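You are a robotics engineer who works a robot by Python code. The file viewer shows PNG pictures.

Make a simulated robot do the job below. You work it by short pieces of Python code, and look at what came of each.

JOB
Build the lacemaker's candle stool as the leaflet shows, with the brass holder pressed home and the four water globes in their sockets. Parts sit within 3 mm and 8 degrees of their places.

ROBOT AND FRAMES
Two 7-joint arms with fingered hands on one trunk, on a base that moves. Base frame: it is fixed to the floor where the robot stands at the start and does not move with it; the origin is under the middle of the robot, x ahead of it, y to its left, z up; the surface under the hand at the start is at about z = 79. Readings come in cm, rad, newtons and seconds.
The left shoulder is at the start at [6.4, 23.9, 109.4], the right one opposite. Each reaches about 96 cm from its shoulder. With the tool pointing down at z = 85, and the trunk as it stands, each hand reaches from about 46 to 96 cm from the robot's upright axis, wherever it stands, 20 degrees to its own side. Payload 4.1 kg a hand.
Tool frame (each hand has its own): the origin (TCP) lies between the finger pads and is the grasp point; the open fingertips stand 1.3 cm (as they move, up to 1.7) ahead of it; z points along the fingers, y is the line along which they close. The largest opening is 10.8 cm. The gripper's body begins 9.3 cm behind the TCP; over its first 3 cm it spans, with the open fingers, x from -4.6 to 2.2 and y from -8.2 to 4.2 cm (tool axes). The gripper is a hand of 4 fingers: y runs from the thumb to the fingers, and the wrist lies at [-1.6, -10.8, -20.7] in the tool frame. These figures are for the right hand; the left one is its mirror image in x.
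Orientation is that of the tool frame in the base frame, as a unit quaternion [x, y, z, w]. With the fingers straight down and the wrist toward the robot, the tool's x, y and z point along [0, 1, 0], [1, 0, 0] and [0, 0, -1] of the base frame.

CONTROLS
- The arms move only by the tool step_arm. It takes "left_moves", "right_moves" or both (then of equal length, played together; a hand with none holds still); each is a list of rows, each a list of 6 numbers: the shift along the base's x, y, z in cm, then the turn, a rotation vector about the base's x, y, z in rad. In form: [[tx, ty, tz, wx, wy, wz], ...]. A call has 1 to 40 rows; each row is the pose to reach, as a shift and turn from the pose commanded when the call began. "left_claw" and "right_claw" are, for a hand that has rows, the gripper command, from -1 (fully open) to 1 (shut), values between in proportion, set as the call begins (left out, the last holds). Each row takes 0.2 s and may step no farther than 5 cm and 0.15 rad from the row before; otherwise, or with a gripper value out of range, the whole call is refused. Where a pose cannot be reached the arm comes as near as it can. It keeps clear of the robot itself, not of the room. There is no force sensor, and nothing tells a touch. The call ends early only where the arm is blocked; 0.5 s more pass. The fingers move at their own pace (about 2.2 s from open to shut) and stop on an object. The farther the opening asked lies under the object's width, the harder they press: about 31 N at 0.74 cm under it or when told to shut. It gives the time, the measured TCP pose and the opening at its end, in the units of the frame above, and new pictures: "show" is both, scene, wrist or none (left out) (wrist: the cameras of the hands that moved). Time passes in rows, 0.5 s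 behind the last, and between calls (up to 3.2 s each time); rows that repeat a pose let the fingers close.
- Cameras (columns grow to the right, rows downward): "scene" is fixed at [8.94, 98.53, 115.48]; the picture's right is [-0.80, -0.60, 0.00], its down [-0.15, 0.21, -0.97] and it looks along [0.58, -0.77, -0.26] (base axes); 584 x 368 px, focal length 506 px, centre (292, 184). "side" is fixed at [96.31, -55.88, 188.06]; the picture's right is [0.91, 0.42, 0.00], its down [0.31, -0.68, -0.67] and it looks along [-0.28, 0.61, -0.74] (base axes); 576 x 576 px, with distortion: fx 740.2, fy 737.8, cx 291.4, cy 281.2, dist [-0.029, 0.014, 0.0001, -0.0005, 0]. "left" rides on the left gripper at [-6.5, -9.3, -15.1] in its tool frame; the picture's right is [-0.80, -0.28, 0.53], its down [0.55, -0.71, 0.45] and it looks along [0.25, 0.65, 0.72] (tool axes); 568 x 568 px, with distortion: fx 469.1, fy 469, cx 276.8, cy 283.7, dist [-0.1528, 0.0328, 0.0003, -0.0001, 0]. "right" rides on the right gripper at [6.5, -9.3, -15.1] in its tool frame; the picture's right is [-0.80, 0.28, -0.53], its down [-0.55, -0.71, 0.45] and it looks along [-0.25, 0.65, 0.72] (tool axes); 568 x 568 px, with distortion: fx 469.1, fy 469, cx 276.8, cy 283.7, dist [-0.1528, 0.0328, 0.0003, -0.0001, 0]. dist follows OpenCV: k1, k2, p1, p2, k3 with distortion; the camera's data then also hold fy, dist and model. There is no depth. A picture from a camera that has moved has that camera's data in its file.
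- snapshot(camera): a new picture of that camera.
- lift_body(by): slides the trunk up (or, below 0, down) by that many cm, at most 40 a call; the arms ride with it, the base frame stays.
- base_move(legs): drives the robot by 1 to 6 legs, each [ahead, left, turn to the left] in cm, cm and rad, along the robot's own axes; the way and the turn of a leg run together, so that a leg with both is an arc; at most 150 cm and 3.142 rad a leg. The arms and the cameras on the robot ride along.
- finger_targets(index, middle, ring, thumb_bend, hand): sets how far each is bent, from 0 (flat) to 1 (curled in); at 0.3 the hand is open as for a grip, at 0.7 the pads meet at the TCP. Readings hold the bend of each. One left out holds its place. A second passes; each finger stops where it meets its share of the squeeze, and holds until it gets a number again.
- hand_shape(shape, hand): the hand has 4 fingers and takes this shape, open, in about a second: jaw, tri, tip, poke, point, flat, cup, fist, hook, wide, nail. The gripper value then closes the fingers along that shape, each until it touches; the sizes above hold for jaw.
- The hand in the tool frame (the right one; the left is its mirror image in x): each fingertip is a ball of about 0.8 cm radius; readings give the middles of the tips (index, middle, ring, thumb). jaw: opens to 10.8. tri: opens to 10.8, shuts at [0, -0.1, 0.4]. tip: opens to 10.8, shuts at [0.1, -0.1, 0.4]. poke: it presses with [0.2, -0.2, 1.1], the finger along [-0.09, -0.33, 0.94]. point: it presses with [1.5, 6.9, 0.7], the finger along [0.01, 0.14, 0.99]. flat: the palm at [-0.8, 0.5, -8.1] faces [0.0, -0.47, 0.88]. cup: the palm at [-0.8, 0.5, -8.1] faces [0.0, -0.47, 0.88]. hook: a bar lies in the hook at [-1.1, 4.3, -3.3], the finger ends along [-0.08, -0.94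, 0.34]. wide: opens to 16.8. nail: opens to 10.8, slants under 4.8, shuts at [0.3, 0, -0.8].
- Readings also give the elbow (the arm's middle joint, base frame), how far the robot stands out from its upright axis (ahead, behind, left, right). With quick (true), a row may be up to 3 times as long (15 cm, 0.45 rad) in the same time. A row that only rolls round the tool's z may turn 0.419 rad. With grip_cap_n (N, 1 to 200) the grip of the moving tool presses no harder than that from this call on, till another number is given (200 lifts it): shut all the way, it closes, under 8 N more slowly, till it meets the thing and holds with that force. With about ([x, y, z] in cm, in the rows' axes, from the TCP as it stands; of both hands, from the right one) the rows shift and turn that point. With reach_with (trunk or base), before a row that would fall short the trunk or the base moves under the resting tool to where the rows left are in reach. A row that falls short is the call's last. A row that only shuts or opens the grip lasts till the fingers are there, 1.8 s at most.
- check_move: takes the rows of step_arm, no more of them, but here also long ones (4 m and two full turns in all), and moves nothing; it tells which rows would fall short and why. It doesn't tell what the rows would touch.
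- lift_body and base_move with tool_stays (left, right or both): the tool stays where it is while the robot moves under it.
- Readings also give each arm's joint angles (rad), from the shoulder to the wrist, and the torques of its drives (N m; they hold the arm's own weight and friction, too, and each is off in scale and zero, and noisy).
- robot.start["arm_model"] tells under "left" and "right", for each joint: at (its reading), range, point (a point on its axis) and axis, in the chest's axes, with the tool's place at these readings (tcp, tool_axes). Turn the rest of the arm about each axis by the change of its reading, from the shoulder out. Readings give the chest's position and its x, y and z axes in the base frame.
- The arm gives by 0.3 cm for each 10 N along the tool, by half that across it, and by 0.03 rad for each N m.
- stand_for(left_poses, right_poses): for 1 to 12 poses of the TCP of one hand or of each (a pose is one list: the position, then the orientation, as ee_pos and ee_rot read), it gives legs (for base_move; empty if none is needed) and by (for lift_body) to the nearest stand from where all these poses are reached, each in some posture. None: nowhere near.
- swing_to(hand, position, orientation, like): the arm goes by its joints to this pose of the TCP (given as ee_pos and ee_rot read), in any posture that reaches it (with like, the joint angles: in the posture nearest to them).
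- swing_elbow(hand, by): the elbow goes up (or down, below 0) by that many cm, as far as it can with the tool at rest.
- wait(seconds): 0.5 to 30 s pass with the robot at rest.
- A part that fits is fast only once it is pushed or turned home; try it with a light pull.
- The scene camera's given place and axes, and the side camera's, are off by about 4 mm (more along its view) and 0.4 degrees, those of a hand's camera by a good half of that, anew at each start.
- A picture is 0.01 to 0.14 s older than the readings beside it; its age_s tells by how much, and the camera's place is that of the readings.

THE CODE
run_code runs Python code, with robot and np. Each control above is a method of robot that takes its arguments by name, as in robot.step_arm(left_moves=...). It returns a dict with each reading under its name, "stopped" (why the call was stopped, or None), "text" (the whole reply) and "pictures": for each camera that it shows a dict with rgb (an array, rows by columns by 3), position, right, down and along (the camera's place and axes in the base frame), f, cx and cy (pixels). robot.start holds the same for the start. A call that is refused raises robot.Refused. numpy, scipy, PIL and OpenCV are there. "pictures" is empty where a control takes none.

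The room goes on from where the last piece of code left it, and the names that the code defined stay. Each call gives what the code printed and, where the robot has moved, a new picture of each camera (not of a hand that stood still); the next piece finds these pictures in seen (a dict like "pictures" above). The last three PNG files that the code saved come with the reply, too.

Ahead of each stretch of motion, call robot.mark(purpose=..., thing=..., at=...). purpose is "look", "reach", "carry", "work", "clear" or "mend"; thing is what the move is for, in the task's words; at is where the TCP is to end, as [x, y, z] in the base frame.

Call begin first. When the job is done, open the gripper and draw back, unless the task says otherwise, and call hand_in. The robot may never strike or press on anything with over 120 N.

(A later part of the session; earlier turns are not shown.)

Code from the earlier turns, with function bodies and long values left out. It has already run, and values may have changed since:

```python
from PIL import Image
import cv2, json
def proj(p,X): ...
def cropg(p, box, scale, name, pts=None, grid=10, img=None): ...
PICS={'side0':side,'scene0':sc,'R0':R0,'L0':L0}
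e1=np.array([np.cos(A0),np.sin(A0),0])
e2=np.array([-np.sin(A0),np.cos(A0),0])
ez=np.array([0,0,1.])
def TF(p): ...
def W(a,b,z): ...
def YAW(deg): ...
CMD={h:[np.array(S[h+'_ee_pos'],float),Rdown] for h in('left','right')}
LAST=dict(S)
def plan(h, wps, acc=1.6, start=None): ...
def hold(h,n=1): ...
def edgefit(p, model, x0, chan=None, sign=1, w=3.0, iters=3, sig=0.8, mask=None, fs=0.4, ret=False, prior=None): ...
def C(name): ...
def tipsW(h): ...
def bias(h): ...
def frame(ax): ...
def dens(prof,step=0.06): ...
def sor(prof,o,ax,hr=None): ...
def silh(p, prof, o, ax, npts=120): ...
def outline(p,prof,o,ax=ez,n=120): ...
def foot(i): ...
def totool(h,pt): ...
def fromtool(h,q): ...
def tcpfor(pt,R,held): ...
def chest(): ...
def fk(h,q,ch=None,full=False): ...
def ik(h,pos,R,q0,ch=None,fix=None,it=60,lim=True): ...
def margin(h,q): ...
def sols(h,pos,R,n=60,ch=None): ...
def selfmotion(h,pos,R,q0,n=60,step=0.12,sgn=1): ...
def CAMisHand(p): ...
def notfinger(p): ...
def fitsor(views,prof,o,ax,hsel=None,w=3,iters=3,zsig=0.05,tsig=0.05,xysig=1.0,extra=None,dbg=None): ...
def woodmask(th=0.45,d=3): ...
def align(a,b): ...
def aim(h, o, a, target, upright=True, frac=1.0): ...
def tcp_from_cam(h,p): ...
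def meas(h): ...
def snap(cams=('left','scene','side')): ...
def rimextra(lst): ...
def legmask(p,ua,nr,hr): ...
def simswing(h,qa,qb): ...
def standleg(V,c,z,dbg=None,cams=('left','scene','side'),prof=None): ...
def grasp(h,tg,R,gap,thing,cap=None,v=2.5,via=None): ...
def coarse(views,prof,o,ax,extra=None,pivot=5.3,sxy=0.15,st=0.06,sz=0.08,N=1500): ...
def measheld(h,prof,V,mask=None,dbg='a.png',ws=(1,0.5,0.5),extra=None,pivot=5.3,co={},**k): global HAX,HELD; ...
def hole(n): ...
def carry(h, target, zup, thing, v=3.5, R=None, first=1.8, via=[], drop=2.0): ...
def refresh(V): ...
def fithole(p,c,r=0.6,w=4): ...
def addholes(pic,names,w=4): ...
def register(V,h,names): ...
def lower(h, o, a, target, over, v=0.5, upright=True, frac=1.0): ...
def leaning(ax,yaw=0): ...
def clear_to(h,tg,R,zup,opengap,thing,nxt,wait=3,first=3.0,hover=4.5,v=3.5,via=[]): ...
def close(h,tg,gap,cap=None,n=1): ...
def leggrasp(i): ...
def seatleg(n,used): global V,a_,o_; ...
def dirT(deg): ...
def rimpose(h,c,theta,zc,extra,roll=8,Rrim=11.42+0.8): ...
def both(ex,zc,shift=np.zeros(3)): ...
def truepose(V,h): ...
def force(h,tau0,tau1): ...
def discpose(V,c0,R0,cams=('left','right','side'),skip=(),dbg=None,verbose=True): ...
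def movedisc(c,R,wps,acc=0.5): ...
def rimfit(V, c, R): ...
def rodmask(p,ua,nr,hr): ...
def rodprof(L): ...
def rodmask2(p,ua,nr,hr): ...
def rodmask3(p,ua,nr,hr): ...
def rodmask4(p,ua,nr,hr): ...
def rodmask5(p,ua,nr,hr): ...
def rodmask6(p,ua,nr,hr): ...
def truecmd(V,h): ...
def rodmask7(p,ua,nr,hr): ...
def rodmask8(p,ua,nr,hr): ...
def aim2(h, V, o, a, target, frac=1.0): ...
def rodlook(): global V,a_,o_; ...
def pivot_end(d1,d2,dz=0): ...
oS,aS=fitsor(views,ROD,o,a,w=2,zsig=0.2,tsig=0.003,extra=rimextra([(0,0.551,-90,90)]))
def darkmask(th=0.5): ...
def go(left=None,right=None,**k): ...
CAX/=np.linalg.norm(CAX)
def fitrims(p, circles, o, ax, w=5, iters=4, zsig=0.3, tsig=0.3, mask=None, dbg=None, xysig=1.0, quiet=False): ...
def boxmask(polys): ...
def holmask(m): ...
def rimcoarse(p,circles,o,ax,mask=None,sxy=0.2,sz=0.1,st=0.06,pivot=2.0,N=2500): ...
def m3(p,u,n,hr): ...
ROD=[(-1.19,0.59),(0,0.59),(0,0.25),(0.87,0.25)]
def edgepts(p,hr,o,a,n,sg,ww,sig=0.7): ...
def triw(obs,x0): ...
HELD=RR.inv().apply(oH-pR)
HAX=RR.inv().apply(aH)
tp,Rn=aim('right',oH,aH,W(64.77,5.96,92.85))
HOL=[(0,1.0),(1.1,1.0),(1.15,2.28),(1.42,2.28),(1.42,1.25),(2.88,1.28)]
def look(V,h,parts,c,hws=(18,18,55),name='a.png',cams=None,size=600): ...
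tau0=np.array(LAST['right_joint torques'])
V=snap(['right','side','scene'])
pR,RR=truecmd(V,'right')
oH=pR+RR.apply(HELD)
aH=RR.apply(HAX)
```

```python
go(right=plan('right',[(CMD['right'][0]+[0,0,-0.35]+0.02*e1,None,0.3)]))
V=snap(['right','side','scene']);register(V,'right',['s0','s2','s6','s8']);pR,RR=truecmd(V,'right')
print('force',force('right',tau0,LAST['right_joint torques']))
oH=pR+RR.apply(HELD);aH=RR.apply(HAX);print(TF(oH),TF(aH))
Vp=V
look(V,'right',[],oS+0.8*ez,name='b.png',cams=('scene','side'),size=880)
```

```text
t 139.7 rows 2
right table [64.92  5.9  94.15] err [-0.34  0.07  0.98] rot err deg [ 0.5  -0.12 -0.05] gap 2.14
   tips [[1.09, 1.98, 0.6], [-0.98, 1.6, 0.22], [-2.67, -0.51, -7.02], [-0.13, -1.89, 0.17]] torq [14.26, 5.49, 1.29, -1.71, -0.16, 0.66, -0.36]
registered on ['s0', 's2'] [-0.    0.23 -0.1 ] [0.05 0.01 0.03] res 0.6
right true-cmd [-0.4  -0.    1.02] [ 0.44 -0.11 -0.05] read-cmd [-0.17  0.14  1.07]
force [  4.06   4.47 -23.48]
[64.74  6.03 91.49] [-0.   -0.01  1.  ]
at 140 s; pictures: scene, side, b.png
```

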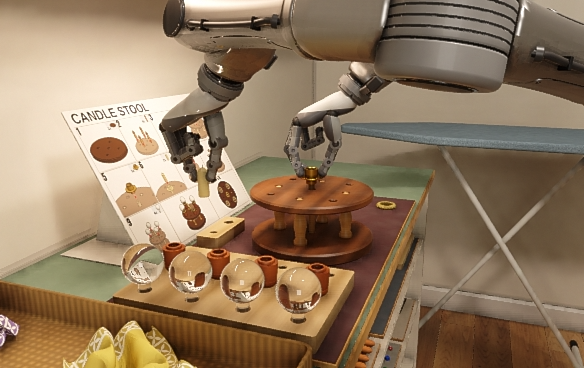

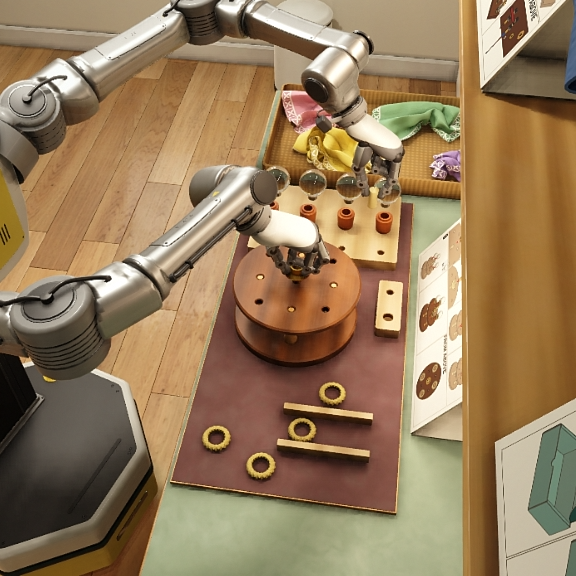

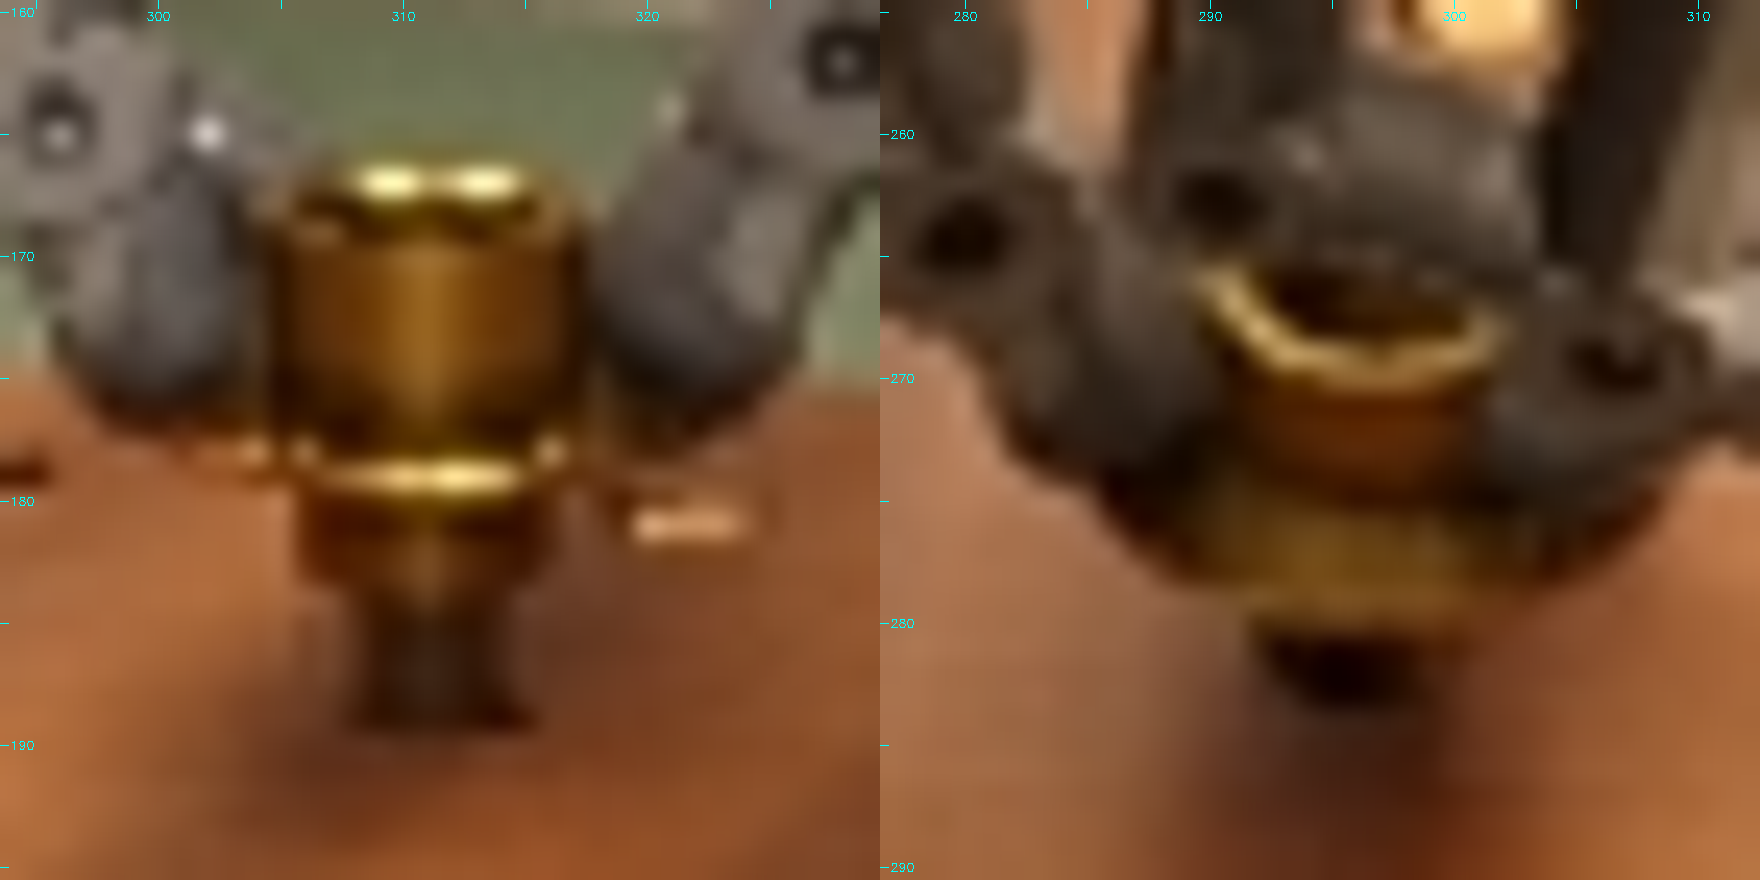

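```python
robot.mark(purpose='work',thing='brass holder',at=[float(v) for v in W(64.9,5.82,94.7)])
go(right=plan('right',[(W(64.9,5.82,94.3),None,0.45,0.1),(W(64.9,5.82,94.7),None,0.3)]))
V=snap(['right','side','scene']);register(V,'right',['s0','s2','s6','s8']);pR,RR=truecmd(V,'right')
print('force',force('right',tau0,LAST['right_joint torques']))
oH=pR+RR.apply(HELD);aH=RR.apply(HAX);print(TF(oH),TF(aH))
look(V,'right',[],oS+0.8*ez,name='b.png',cams=('scene','side'),size=880)
Image.fromarray(np.hstack([cropg(C('scene60'),(270,160,360,250),9,None),cropg(V['scene'],(270,160,360,250),9,None)])).save('a.png')
```

```text
t 141.8 rows 4
right table [64.72  5.85 94.86] err [-0.18  0.03  0.16] rot err deg [ 0.26 -0.02 -0.15] gap 2.17
   tips [[1.07, 1.97, 0.52], [-1.05, 1.6, 0.26], [-2.67, -0.51, -7.02], [-0.02, -1.77, 0.24]] torq [25.01, 12.86, 8.92, -2.65, -0.14, -0.29, -0.02]
registered on ['s0', 's2'] [-0.03  0.08 -0.07] [0.03 0.03 0.02] res 0.4
right true-cmd [-0.19 -0.01  0.1 ] [ 0.19  0.05 -0.03] read-cmd [-0.08  0.    0.12]
force [ 0.08 -1.51 -0.63]
[64.58  6.   92.11] [ 0.   -0.01  1.  ]
at 142 s; pictures: scene, right, side, b.png, a.png
```

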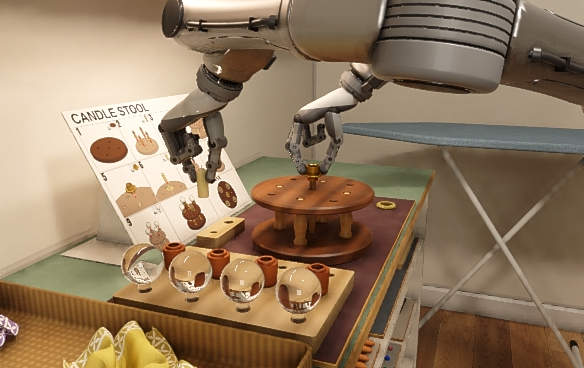

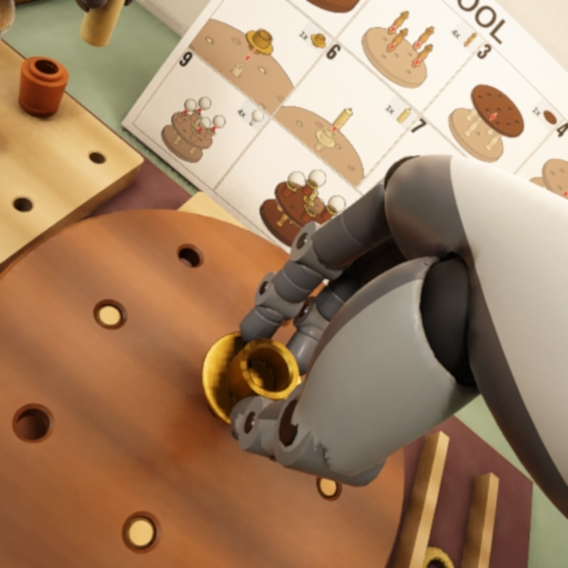

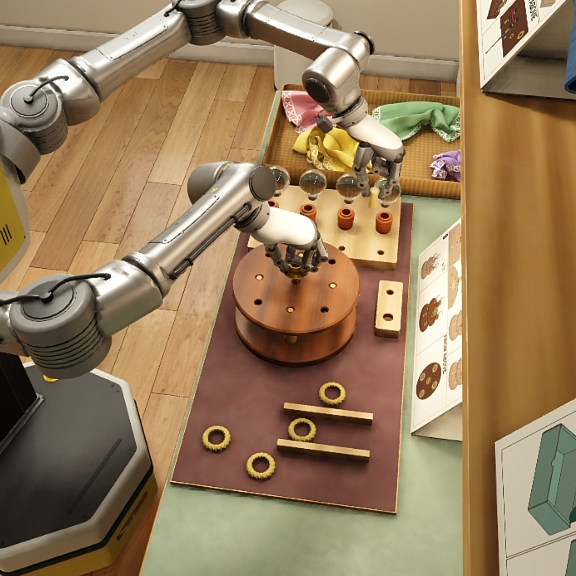

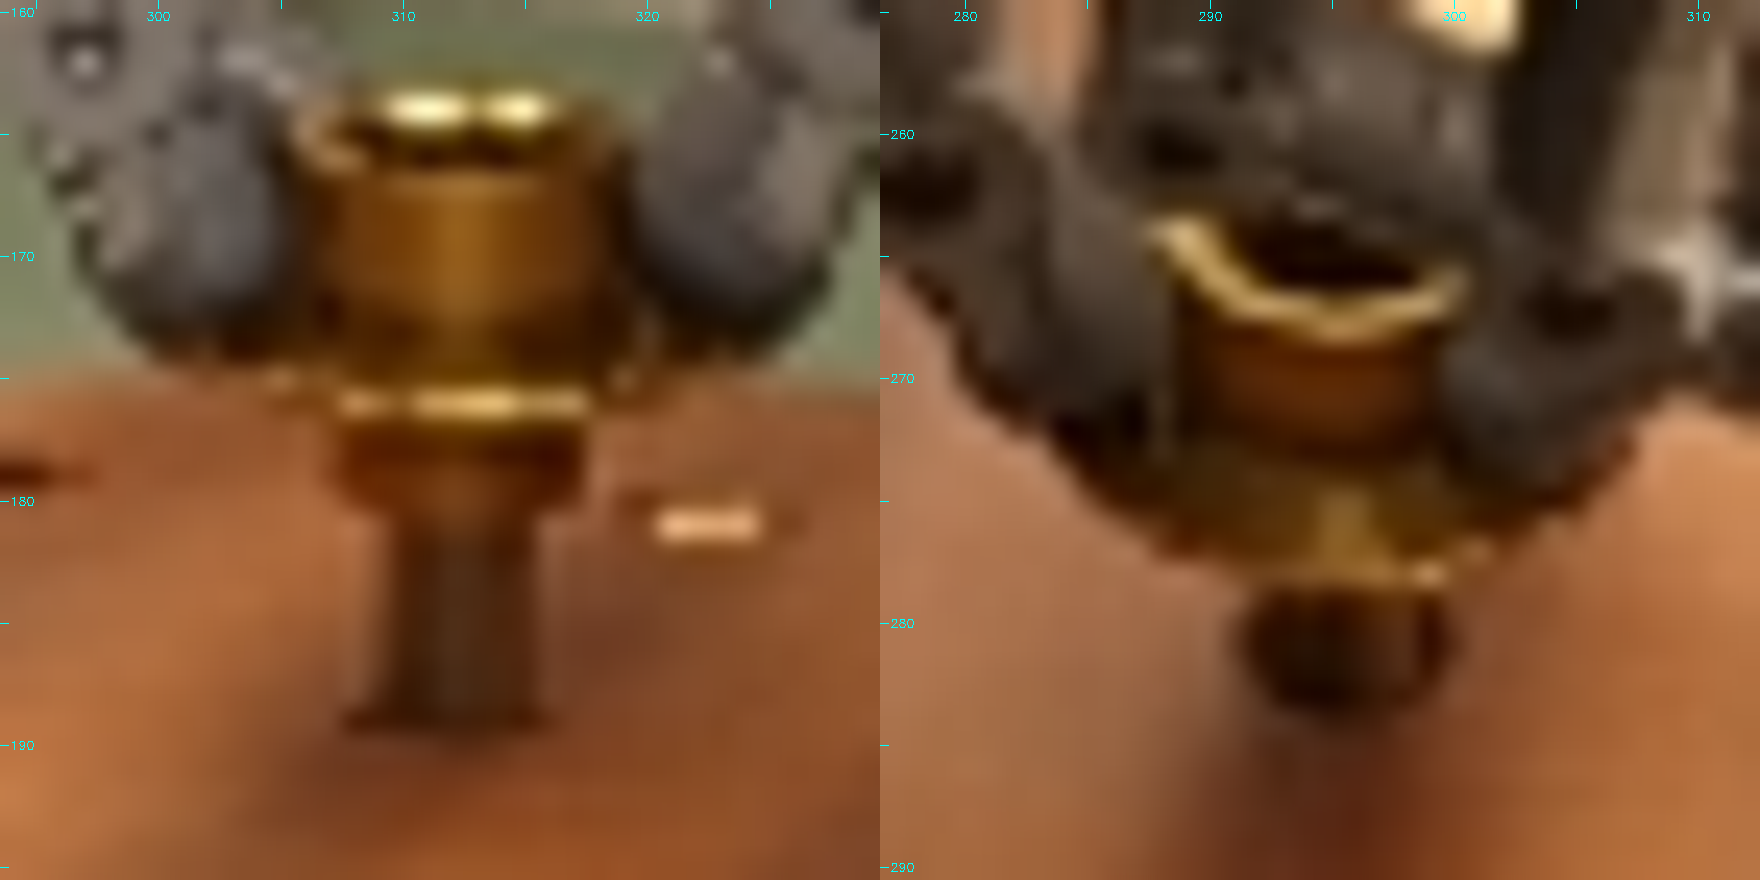

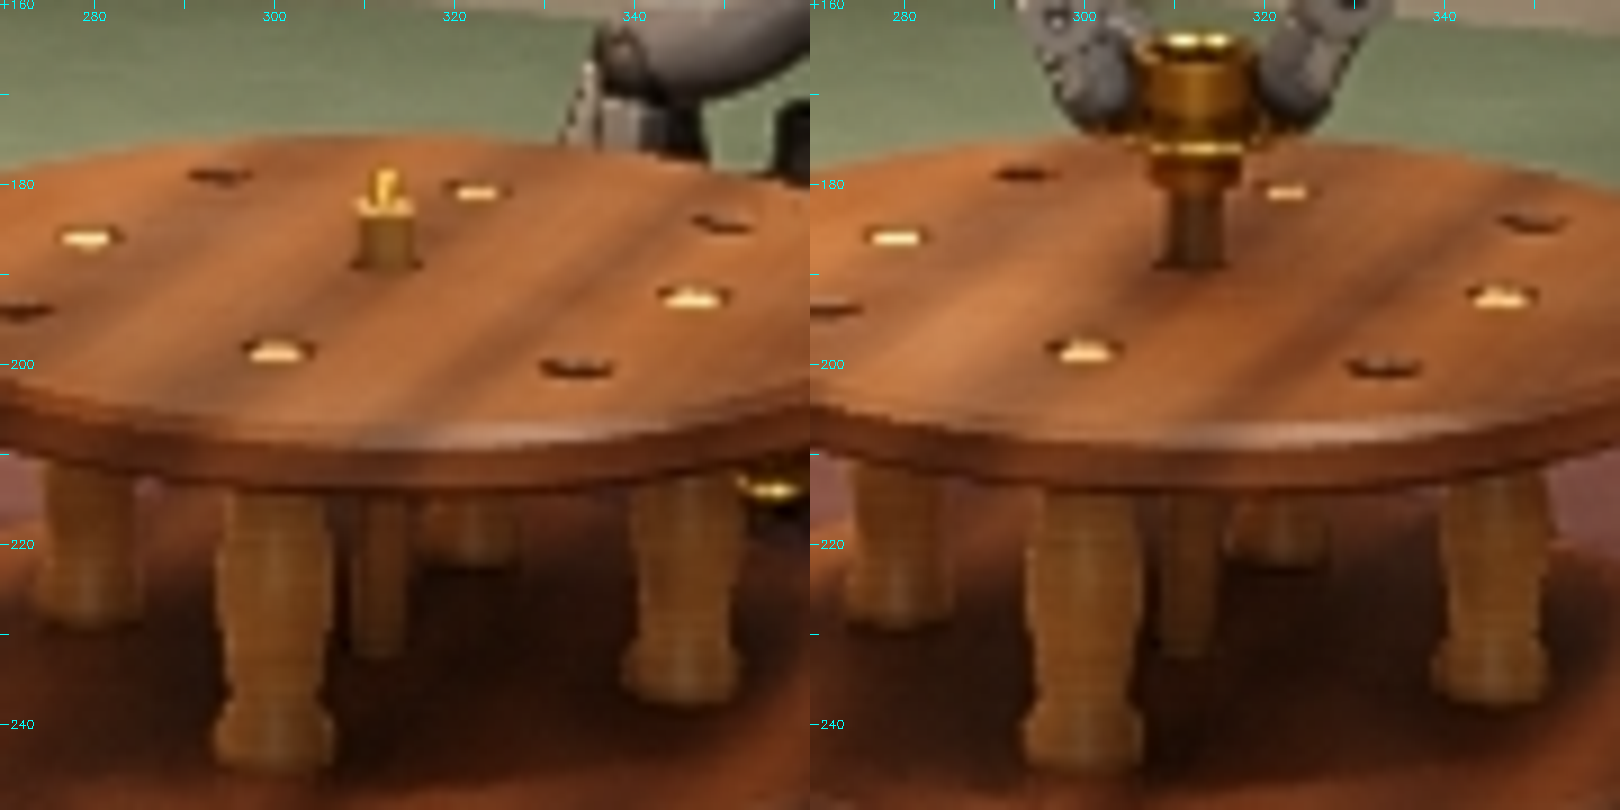

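```python
V=snap(['left','right','scene','side'])
pL,RL=meas('left')
o=pL+RL.apply([0,0,-0.45]);a=RL.apply(np.array(CAX)/np.linalg.norm(CAX))
pR0=C('R62') if 'R62' in PICS else None
print([k for k in PICS][-26:])
CAN=[(-5.1,0.82),(0,0.82)]
look(V,'left',[(CAN,o,a)],o-2.3*a,hws=(24,24,60))
for k in [k for k in PICS if k.startswith('R')][-8:]:
    print(k,proj(C(k),o-5*a))
```

```text
['side60', 'scene60', 'R61', 'L62', 'R62', 'side62', 'scene62', 'R63', 'side63', 'scene63', 'R64', 'side64', 'scene64', 'R65', 'side65', 'scene65', 'R66', 'side66', 'scene66', 'R67', 'side67', 'scene67', 'L68', 'R68', 'scene68', 'side68']
R61 [[-169.37 -653.98]]
R62 [[79.38 69.47]]
R63 [[83.86 59.17]]
R64 [[88.08 50.24]]
R65 [[89.75 43.5 ]]
R66 [[89.5  43.91]]
R67 [[89.08 49.72]]
R68 [[87.76 50.72]]
at 142 s; pictures: a.png
```

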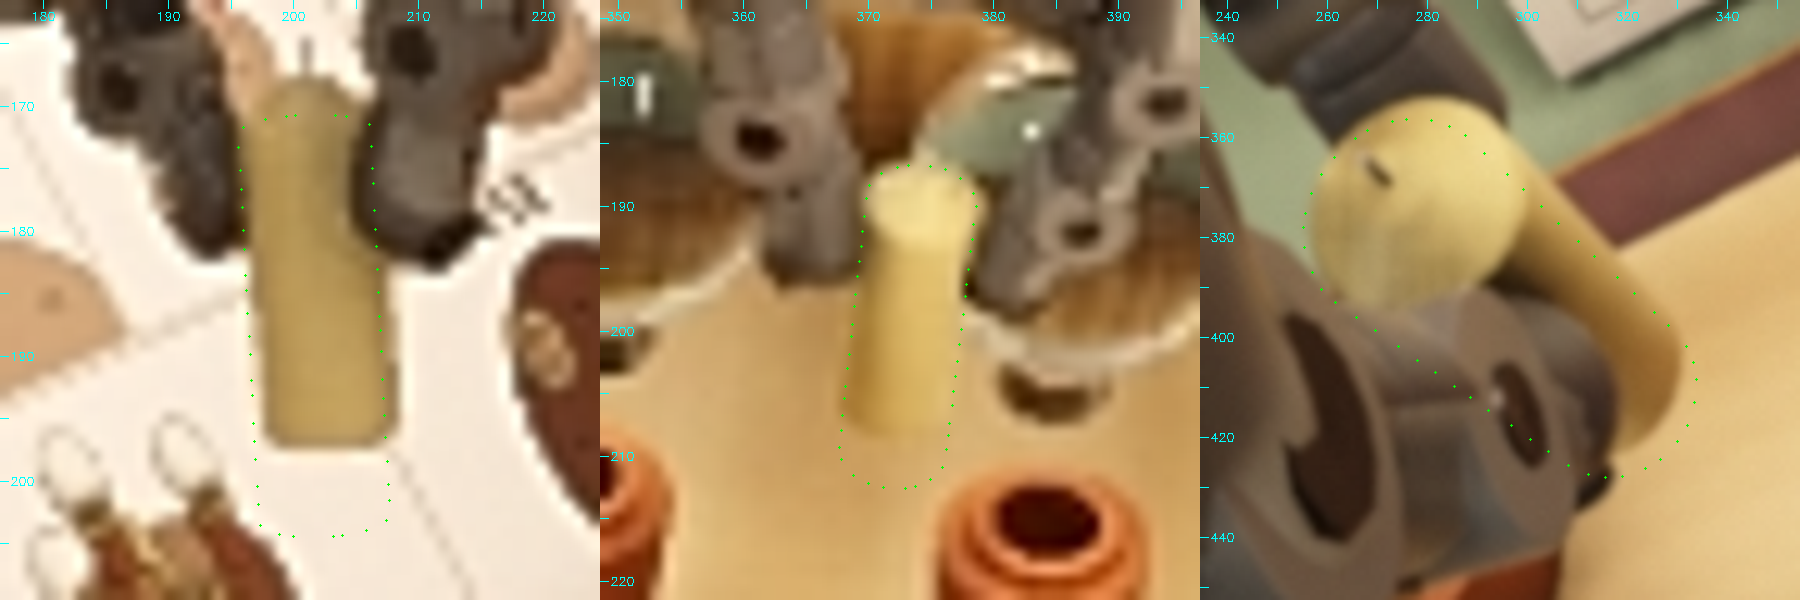

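```python
ob=o-4.0*a
best=None
for rr,LL in((0.83,4.1),(0.86,4.1),(0.83,4.2),(0.86,4.2)):
    CAN=[(0,rr-0.08),(0.08,rr),(LL,rr),(LL+0.45,0.25)]
    mL=lambda p,u,n,hr:(u[:,0]-u[:,1]*0.0>297)|(hr[:,0]>LL-0.2)&(u[:,1]<385)
    mS=lambda p,u,n,hr:(hr[:,0]<2.0)|(hr[:,0]>LL)
    mR=lambda p,u,n,hr:(hr[:,0]<2.2)
    oc,ac=fitsor([(V['left'],mL,1),(V['scene'],mS,1.0),(V['side'],mS,.6),(C('R62'),mR,.5)],CAN,ob,a,w=4,zsig=0.3,tsig=0.1,dbg=None)
CAN=[(0,0.76),(0.08,0.84),(4.15,0.84),(4.6,0.25)];LL=4.15
oc,ac=fitsor([(V['left'],mL,1),(V['scene'],mS,1.0),(V['side'],mS,.6)],CAN,oc,ac,w=3,zsig=0.3,tsig=0.1,dbg='a.png')
print(totool('left',oc),RL.inv().apply(ac),TF(pL-CMD['left'][0]))
print('by CMD',CMD['left'][1].inv().apply(oc-CMD['left'][0]))
```

```text
fit: origin [76.72 24.97 92.94] shift [-0.18 -0.16 -0.02] tilt deg [4.03 0.  ] med res 0.29 n [105, 87, 61, 61]
fit: origin [76.75 24.99 92.96] shift [-0.15 -0.14 -0.01] tilt deg [ 2.79 -0.26] med res 0.24 n [104, 88, 60, 65]
fit: origin [76.73 24.98 92.92] shift [-0.16 -0.15 -0.04] tilt deg [ 2.89 -0.42] med res 0.23 n [103, 86, 59, 61]
fit: origin [76.76 25.   92.93] shift [-0.14 -0.13 -0.03] tilt deg [ 1.78 -0.74] med res 0.24 n [106, 83, 61, 63]
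fit: origin [76.73 24.99 92.93] shift [-0.03 -0.01 -0.  ] tilt deg [ 3.18 -0.42] med res 0.32 n [103, 85, 60]
[0.42 0.03 3.57] [-0.15  0.   -0.99] [-0.12  0.09  0.02]
by CMD [ 0.48 -0.09  3.55]
at 142 s; pictures: a.png
```

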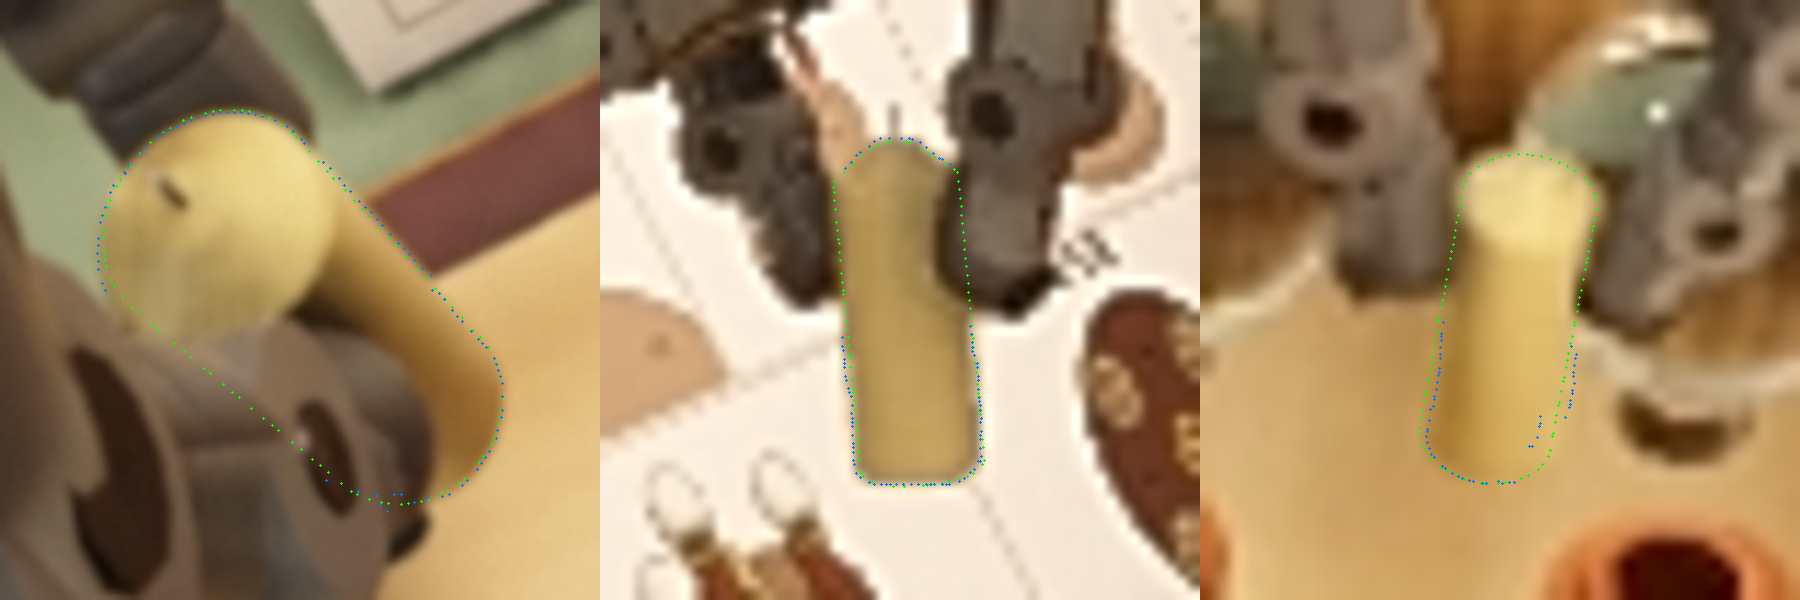

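```python
HL=np.array([0.45,-0.03,3.56]);AL=np.array([-0.15,-0.01,-0.99]);AL/=np.linalg.norm(AL)
def ringfit(p,c,z=None,R0=1.78,t0=0.45,w=2.5,mask=None,fixr=False,chan=(0.5,0.8,-0.3),ax=ez):
    ang=np.linspace(0,2*np.pi,72,endpoint=False);A,B,_=frame(ax);d=np.cos(ang)[:,None]*A+np.sin(ang)[:,None]*B;t=-np.sin(ang)[:,None]*A+np.cos(ang)[:,None]*B
    z=c[2] if z is None else z
    def model(x):
        cc=np.array([x[0],x[1],z]);Rr,tt=(R0,t0) if fixr else x[2:4]
        m=cc+Rr*d;v=m-p['position'];n=np.cross(t,v);n/=np.linalg.norm(n,axis=1,keepdims=True);n*=np.sign((n*d).sum(1))[:,None]
        a=np.r_[m+tt*n,m-tt*n];return a,a+0.01*np.r_[n,-n]
    x,rms,tg=edgefit(p,model,[c[0],c[1]]+([] if fixr else [R0,t0]),chan,-1,w,mask=mask,ret=True,fs=0.8)
    return np.array([x[0],x[1],z]),x[2:],rms,tg
RG=[W(73.6,-10.05,80.28),W(69.4,-17.8,80.28),W(63.8,-25.4,80.28),W(55.6,-21.5,80.28)]
pts=[]
for i,c in enumerate(RG):
    cc,rr,rms,tg=ringfit(V['side'],c);print(TF(cc),rr,round(rms,2));pts.append(tg)
cropg(V['side'],(190,370,390,490),8,'a.png',np.vstack(pts))
cc,rr,rms,tg=ringfit(C('R58'),RG[3],w=5);print(TF(cc),rr,rms)
cc,rr,rms,tg2=ringfit(C('R59'),RG[3],w=5);print(TF(cc),rr,rms)
cropg(C('R58'),(370,450,470,560),8,'b.png',tg)
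```

```text
[73.53 -9.81 80.28] [1.82 0.37] 0.19
[ 69.33 -17.74  80.28] [1.81 0.36] 0.21
[ 63.63 -25.2   80.28] [1.83 0.39] 0.26
[ 55.5  -21.31  80.28] [1.83 0.38] 0.2
[115.07 -31.61  80.28] [-94.6  128.43] 0.4431063519203059
Traceback (most recent call last):
  File "code104", line 17, in <module>
    cc,rr,rms,tg2=ringfit(C('R59'),RG[3],w=5);print(TF(cc),rr,rms)
                  ~~~~~~~^^^^^^^^^^^^^^^^^^^^
  File "code104", line 9, in ringfit
    x,rms,tg=edgefit(p,model,[c[0],c[1]]+([] if fixr else [R0,t0]),chan,-1,w,mask=mask,ret=True,fs=0.8)
             ~~~~~~~^^^^^^^^^^^^^^^^^^^^^^^^^^^^^^^^^^^^^^^^^^^^^^^^^^^^^^^^^^^^^^^^^^^^^^^^^^^^^^^^^^^
  File "code12", line 19, in edgefit
    tgt=ua+nrm*s[k][:,None];wt=np.sqrt(np.clip(st/np.percentile(st[ok],75),0,1))*ok
                                                  ~~~~~~~~~~~~~^^^^^^^^^^^
IndexError: index -1 is out of bounds for axis 0 with size 0
at 142 s; pictures: a.png
```

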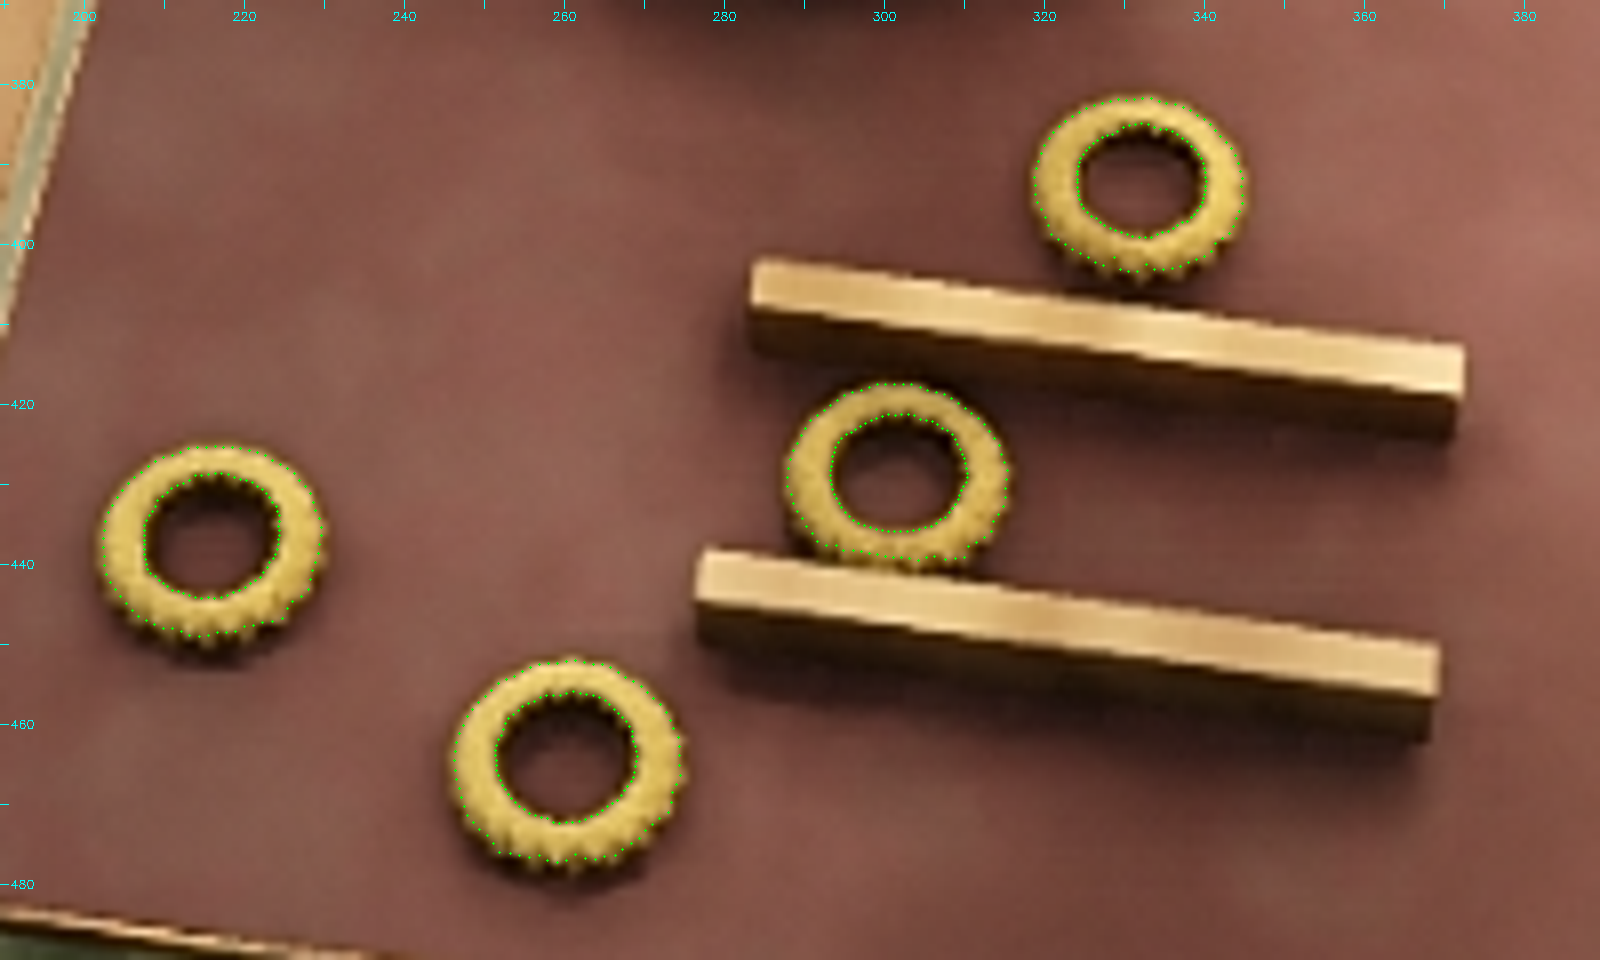

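```python
ims=[]
for k in('R58','R59'):
    cc,rr,rms,tg=ringfit(C(k),RG[2],w=5);print(TF(cc),rr,rms)
    u=proj(C(k),cc)[0].astype(int);ims.append(cropg(C(k),(u[0]-55,u[1]-55,u[0]+55,u[1]+55),8,None,tg))
Image.fromarray(np.hstack(ims)).save('a.png')
for z in (80.2,80.28,80.4):
    print(z,TF(ringfit(C('R58'),RG[2],z=z,w=5)[0]),TF(ringfit(V['side'],RG[2],z=z)[0]))
```

```text
[ 63.78 -25.59  80.28] [1.8  0.47] 0.3011416702875166
[ 64.03 -25.75  80.28] [1.8  0.46] 0.3503006060692019
80.2 [ 63.83 -25.66  80.2 ] [ 63.62 -25.16  80.2 ]
80.28 [ 63.78 -25.59  80.28] [ 63.63 -25.2   80.28]
80.4 [ 63.7  -25.48  80.4 ] [ 63.64 -25.27  80.4 ]
at 142 s; pictures: a.png
```

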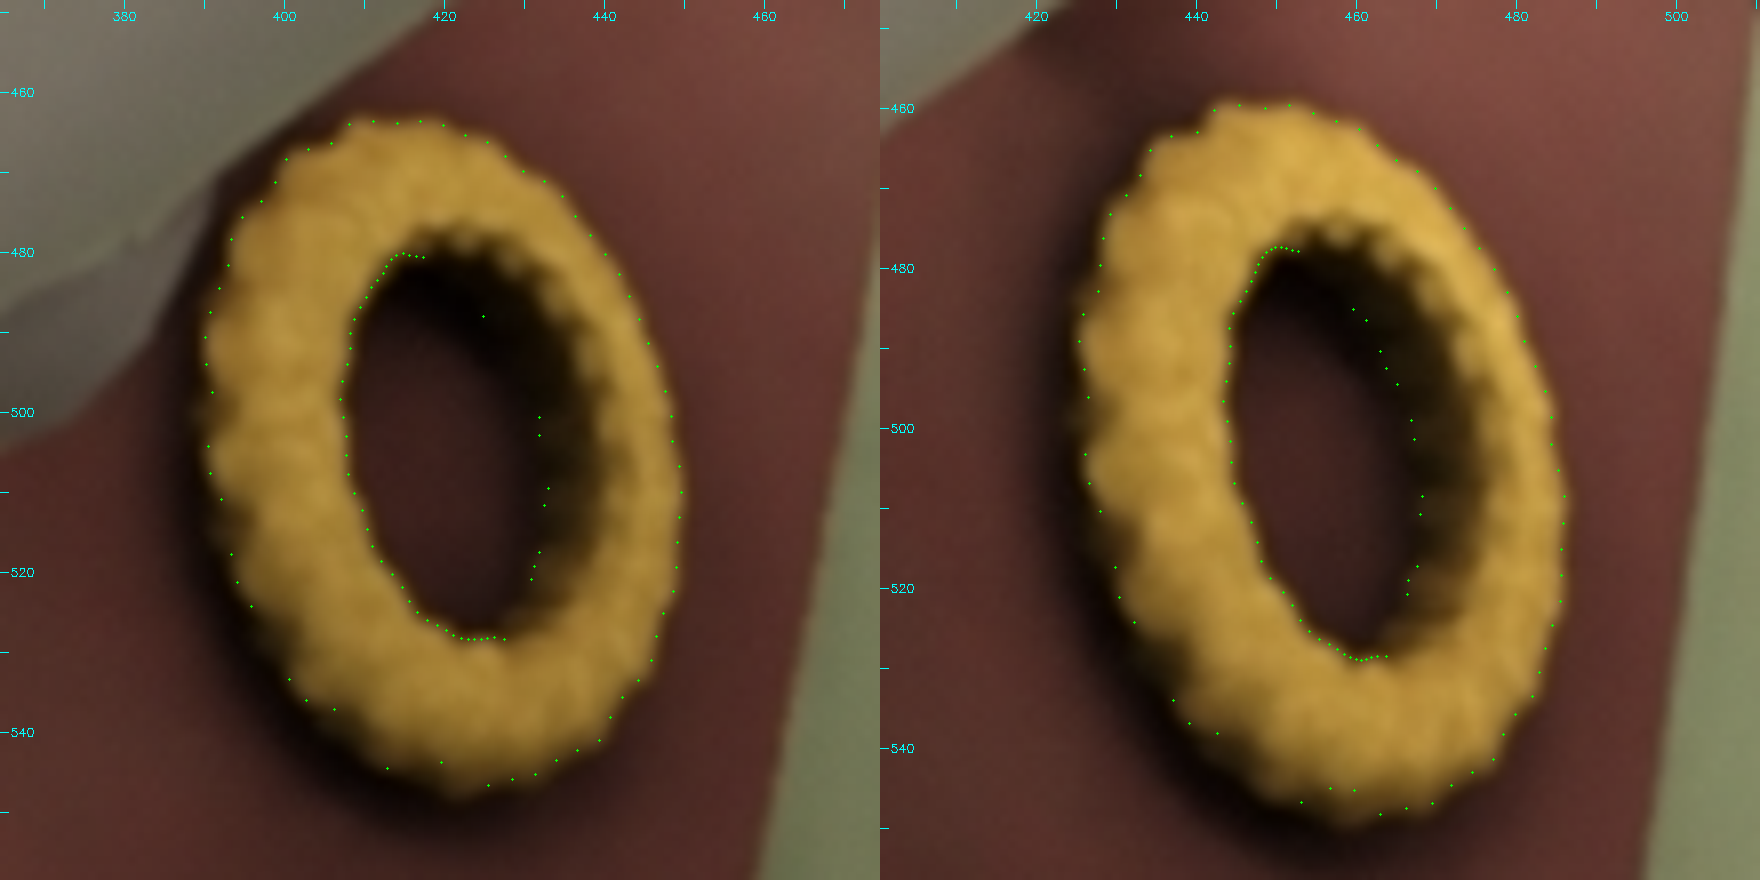

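```python
robot.mark(purpose='work',thing='brass holder',at=[float(v) for v in W(64.94,5.82,94.12)])
go(right=plan('right',[(W(64.94,5.82,94.12),None,0.4)]))
V=snap(['right','scene','side']);register(V,'right',['s0','s2','s6','s8']);pR,RR=truecmd(V,'right');print(TF(pR+RR.apply(HELD)),force('right',tau0,LAST['right_joint torques']))
assert TF(pR+RR.apply(HELD))[2]<91.72
p0,r0=CMD['right']
robot.mark(purpose='clear',thing='brass holder',at=[float(v) for v in p0+[0,0,3]])
go(right=hold('right',2)+plan('right',[(p0+[0,0,2.6]-0.05*e1,None,1.5)]),rgap=5.9)
V=snap(['right','scene','side']);register(V,'right',['s0','s2','s6','s8'])
oH,aH=fitrims(V['right'],[(2.88,1.28,-1),(2.88,1.02,1),(1.47,2.27,-1),(1.47,2.06,1)],oS,ez,w=4,zsig=0.05,tsig=0.03,dbg='b.png')
look(V,'right',[(HOL,oS,ez),(ROD,oS,ez)],oS+0.8*ez)
```

```text
t 142.7 rows 2
right table [64.82  5.85 94.18] err [-0.12  0.03  0.06] rot err deg [ 0.26 -0.02 -0.15] gap 2.18
   tips [[1.07, 1.97, 0.52], [-1.05, 1.6, 0.26], [-2.67, -0.51, -7.02], [-0.02, -1.77, 0.24]] torq [24.7, 12.15, 8.53, -2.19, -0.25, -0.34, 0.06]
registered on ['s0', 's2'] [-0.04  0.11 -0.08] [0.01 0.05 0.05] res 0.8
right true-cmd [-0.2  -0.01  0.18] [ 0.1   0.23 -0.12] read-cmd [-0.06  0.02  0.2 ]
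[64.6  6.  91.6] [-0.17 -0.83 -1.65]
t 144.8 rows 5
right table [64.66  5.91 96.86] err [-0.23  0.09  0.14] rot err deg [ 0.02 -0.09 -0.15] gap 5.98
   tips [[0.82, 3.65, 0.43], [-0.93, 3.83, 0.35], [-2.67, -0.74, -5.99], [-0.41, -3.9, 0.37]] torq [24.08, 11.14, 9.63, -2.48, 0.01, -0.42, -0.04]
registered on ['s0', 's2'] [-0.09  0.08 -0.04] [0.02 0.08 0.04] res 0.7
rims: origin [64.7   5.97 91.74] tilt [-1.29  0.43] res 0.2 n 185 [-0.1, -0.2, 0.2, 0.25]
at 145 s; pictures: scene, right, side, b.png, a.png
```

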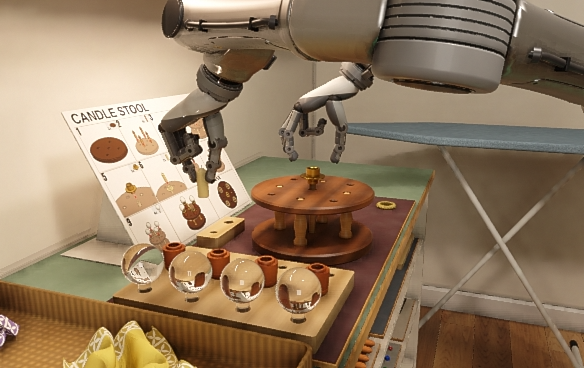

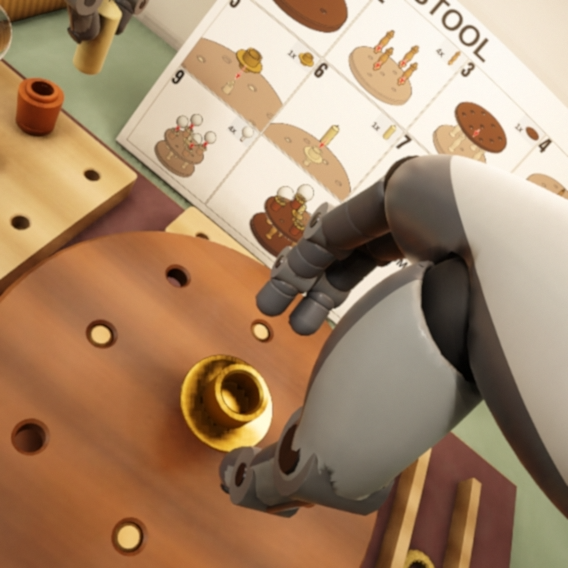

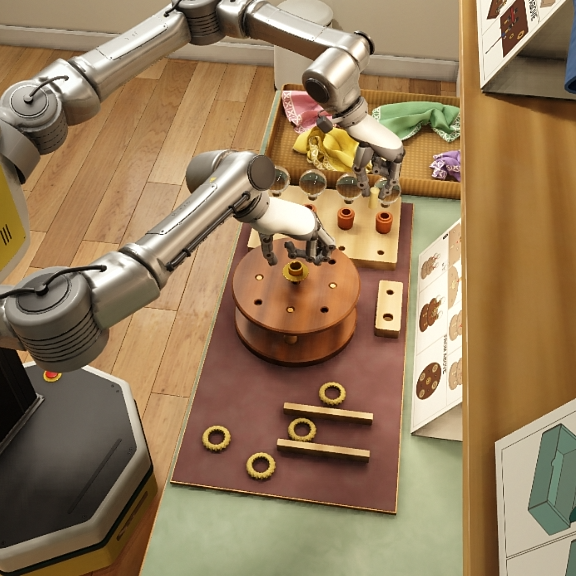

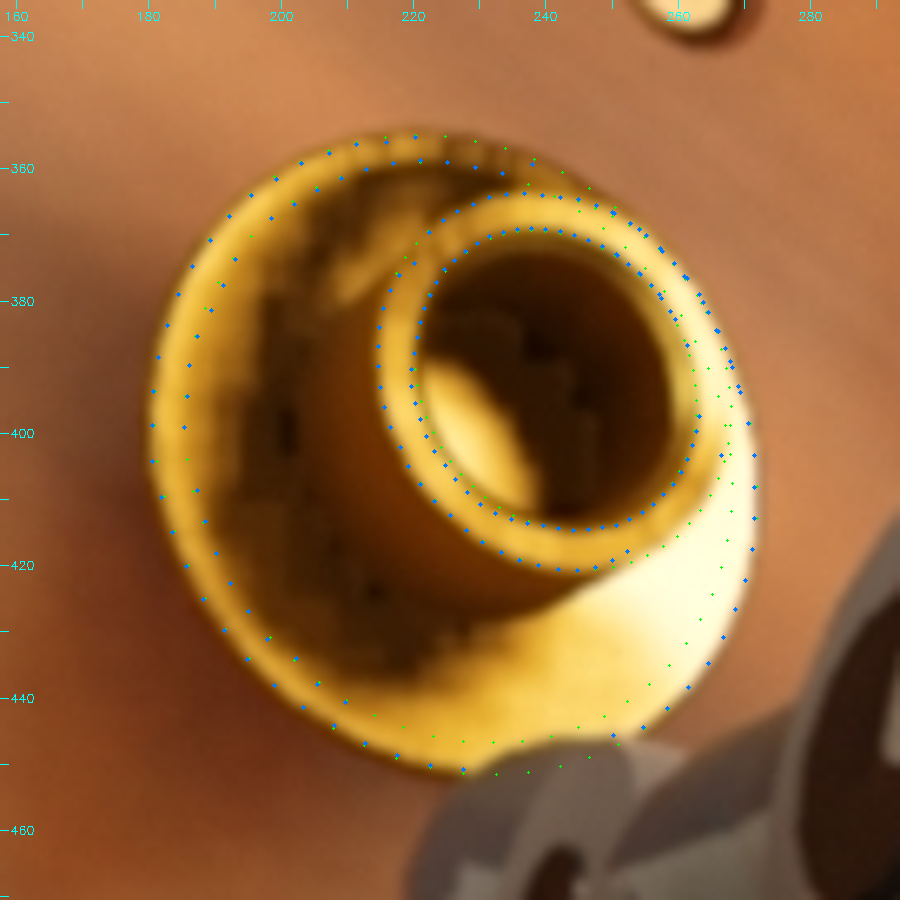

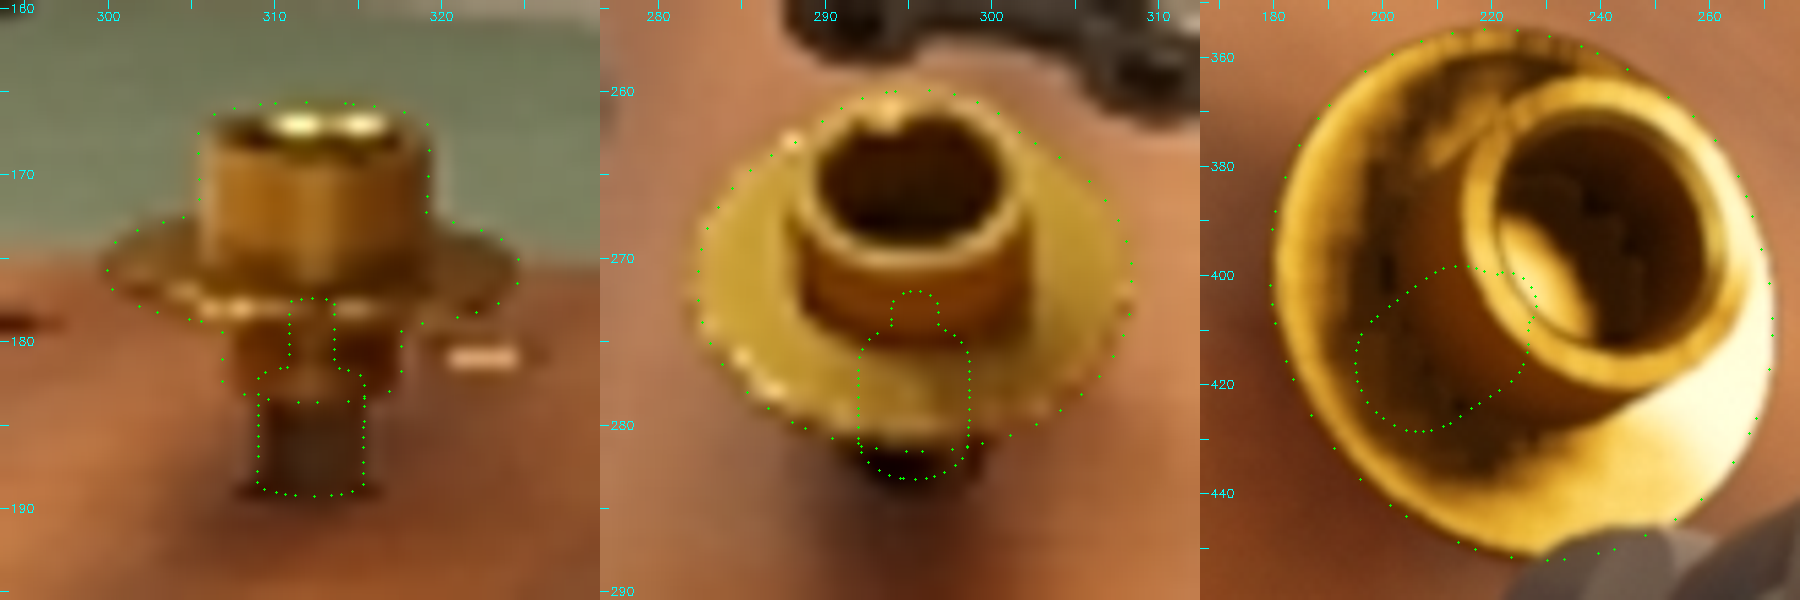

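```python
cupH=W(64.72,5.98,94.53)
RG=[W(73.58,-10.0,80.28),W(69.38,-17.85,80.28),W(63.72,-25.42,80.28),W(55.56,-21.48,80.28)]
p0,r0=CMD['right']
pr=plan('right',[(W(73.7,-10.0,96.5),YAW(0),4.0,4),(W(73.7,-10.0,83.3),YAW(0),3.5)])
RL_=leaning(AL,0);tpL=cupH+[0,0,0.45]-RL_.apply(HL)
q0,rl=CMD['left']
pl=plan('left',[(q0+[0,0,3.0]+(tpL-q0)*[.35,.35,0],None,3.5,3),(tpL+[0,0,1.0],RL_,3.5,1.5),(tpL,RL_,1.5)])
pl=hold('left',2)+pl
n=max(len(pl),len(pr))
for i in range(n): print(TF(pr[min(i,len(pr)-1)][0]),TF(pl[min(i,len(pl)-1)][0]))
robot.mark(purpose='carry',thing='candle',at=[float(v) for v in tpL-[0,0,1.8]])
go(left=pl,right=pr)
V=snap(['left','right','scene','side']);register(V,'left',['s0','s2','s6','s8']);pL,RL=truecmd(V,'left')
oc=pL+RL.apply(HL);ac=RL.apply(AL);print(TF(oc),TF(ac))
look(V,'left',[(CAN,oc,ac),(HOL,cupH-2.88*ez,ez)],oc+0.6*ez,hws=(24,24,65))
```

```text
[65.45  4.81 96.71] [77.  25.  96.5]
[66.68  2.61 96.68] [77.  25.  96.5]
[68.44 -0.56 96.63] [76.35 24.   96.95]
[70.25 -3.8  96.59] [74.91 21.77 97.96]
[72.05 -7.03 96.52] [73.14 19.01 99.06]
[73.47 -9.58 94.79] [71.28 16.13 99.51]
[ 73.7  -10.    91.57] [69.4  13.22 99.53]
[ 73.7  -10.    88.33] [67.52 10.31 99.54]
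[ 73.7  -10.    85.69] [65.9   7.8  99.56]
[ 73.7  -10.    84.02] [64.91  6.26 99.31]
[ 73.7 -10.   83.3] [64.79  6.07 98.57]
t 147.5 rows 11
left table [64.64  6.08 98.57] err [-0.15  0.01  0.  ] rot err deg [ 0.03  0.15 -0.32] gap 1.27
   tips [[-0.15, 1.4, 0.43], [0.93, -0.34, -6.27], [2.69, -0.48, -7.11], [0.0, -1.4, 0.32]] torq [20.18, 6.72, 9.53, -2.3, 0.38, -0.39, -0.13]
right table [73.57 -9.98 83.49] err [-0.13  0.02  0.19] rot err deg [-0.02 -0.16 -0.03] gap 5.98
   tips [[0.82, 3.65, 0.43], [-0.93, 3.83, 0.35], [-2.67, -0.74, -5.99], [-0.41, -3.9, 0.37]] torq [27.41, 11.22, 7.72, -0.17, -0.03, -0.47, 0.04]
registered on ['s6', 's8'] [-0.02  0.01  0.02] [ 0.    0.01 -0.02] res 0.2
left true-cmd [-0.06  0.05  0.11] [ 0.01  0.39 -0.19] read-cmd [-0.08  0.02  0.12]
[64.63  6.04 95.09] [ 0.01 -0.    1.  ]
at 147 s; pictures: scene, right, left, side, a.png
```

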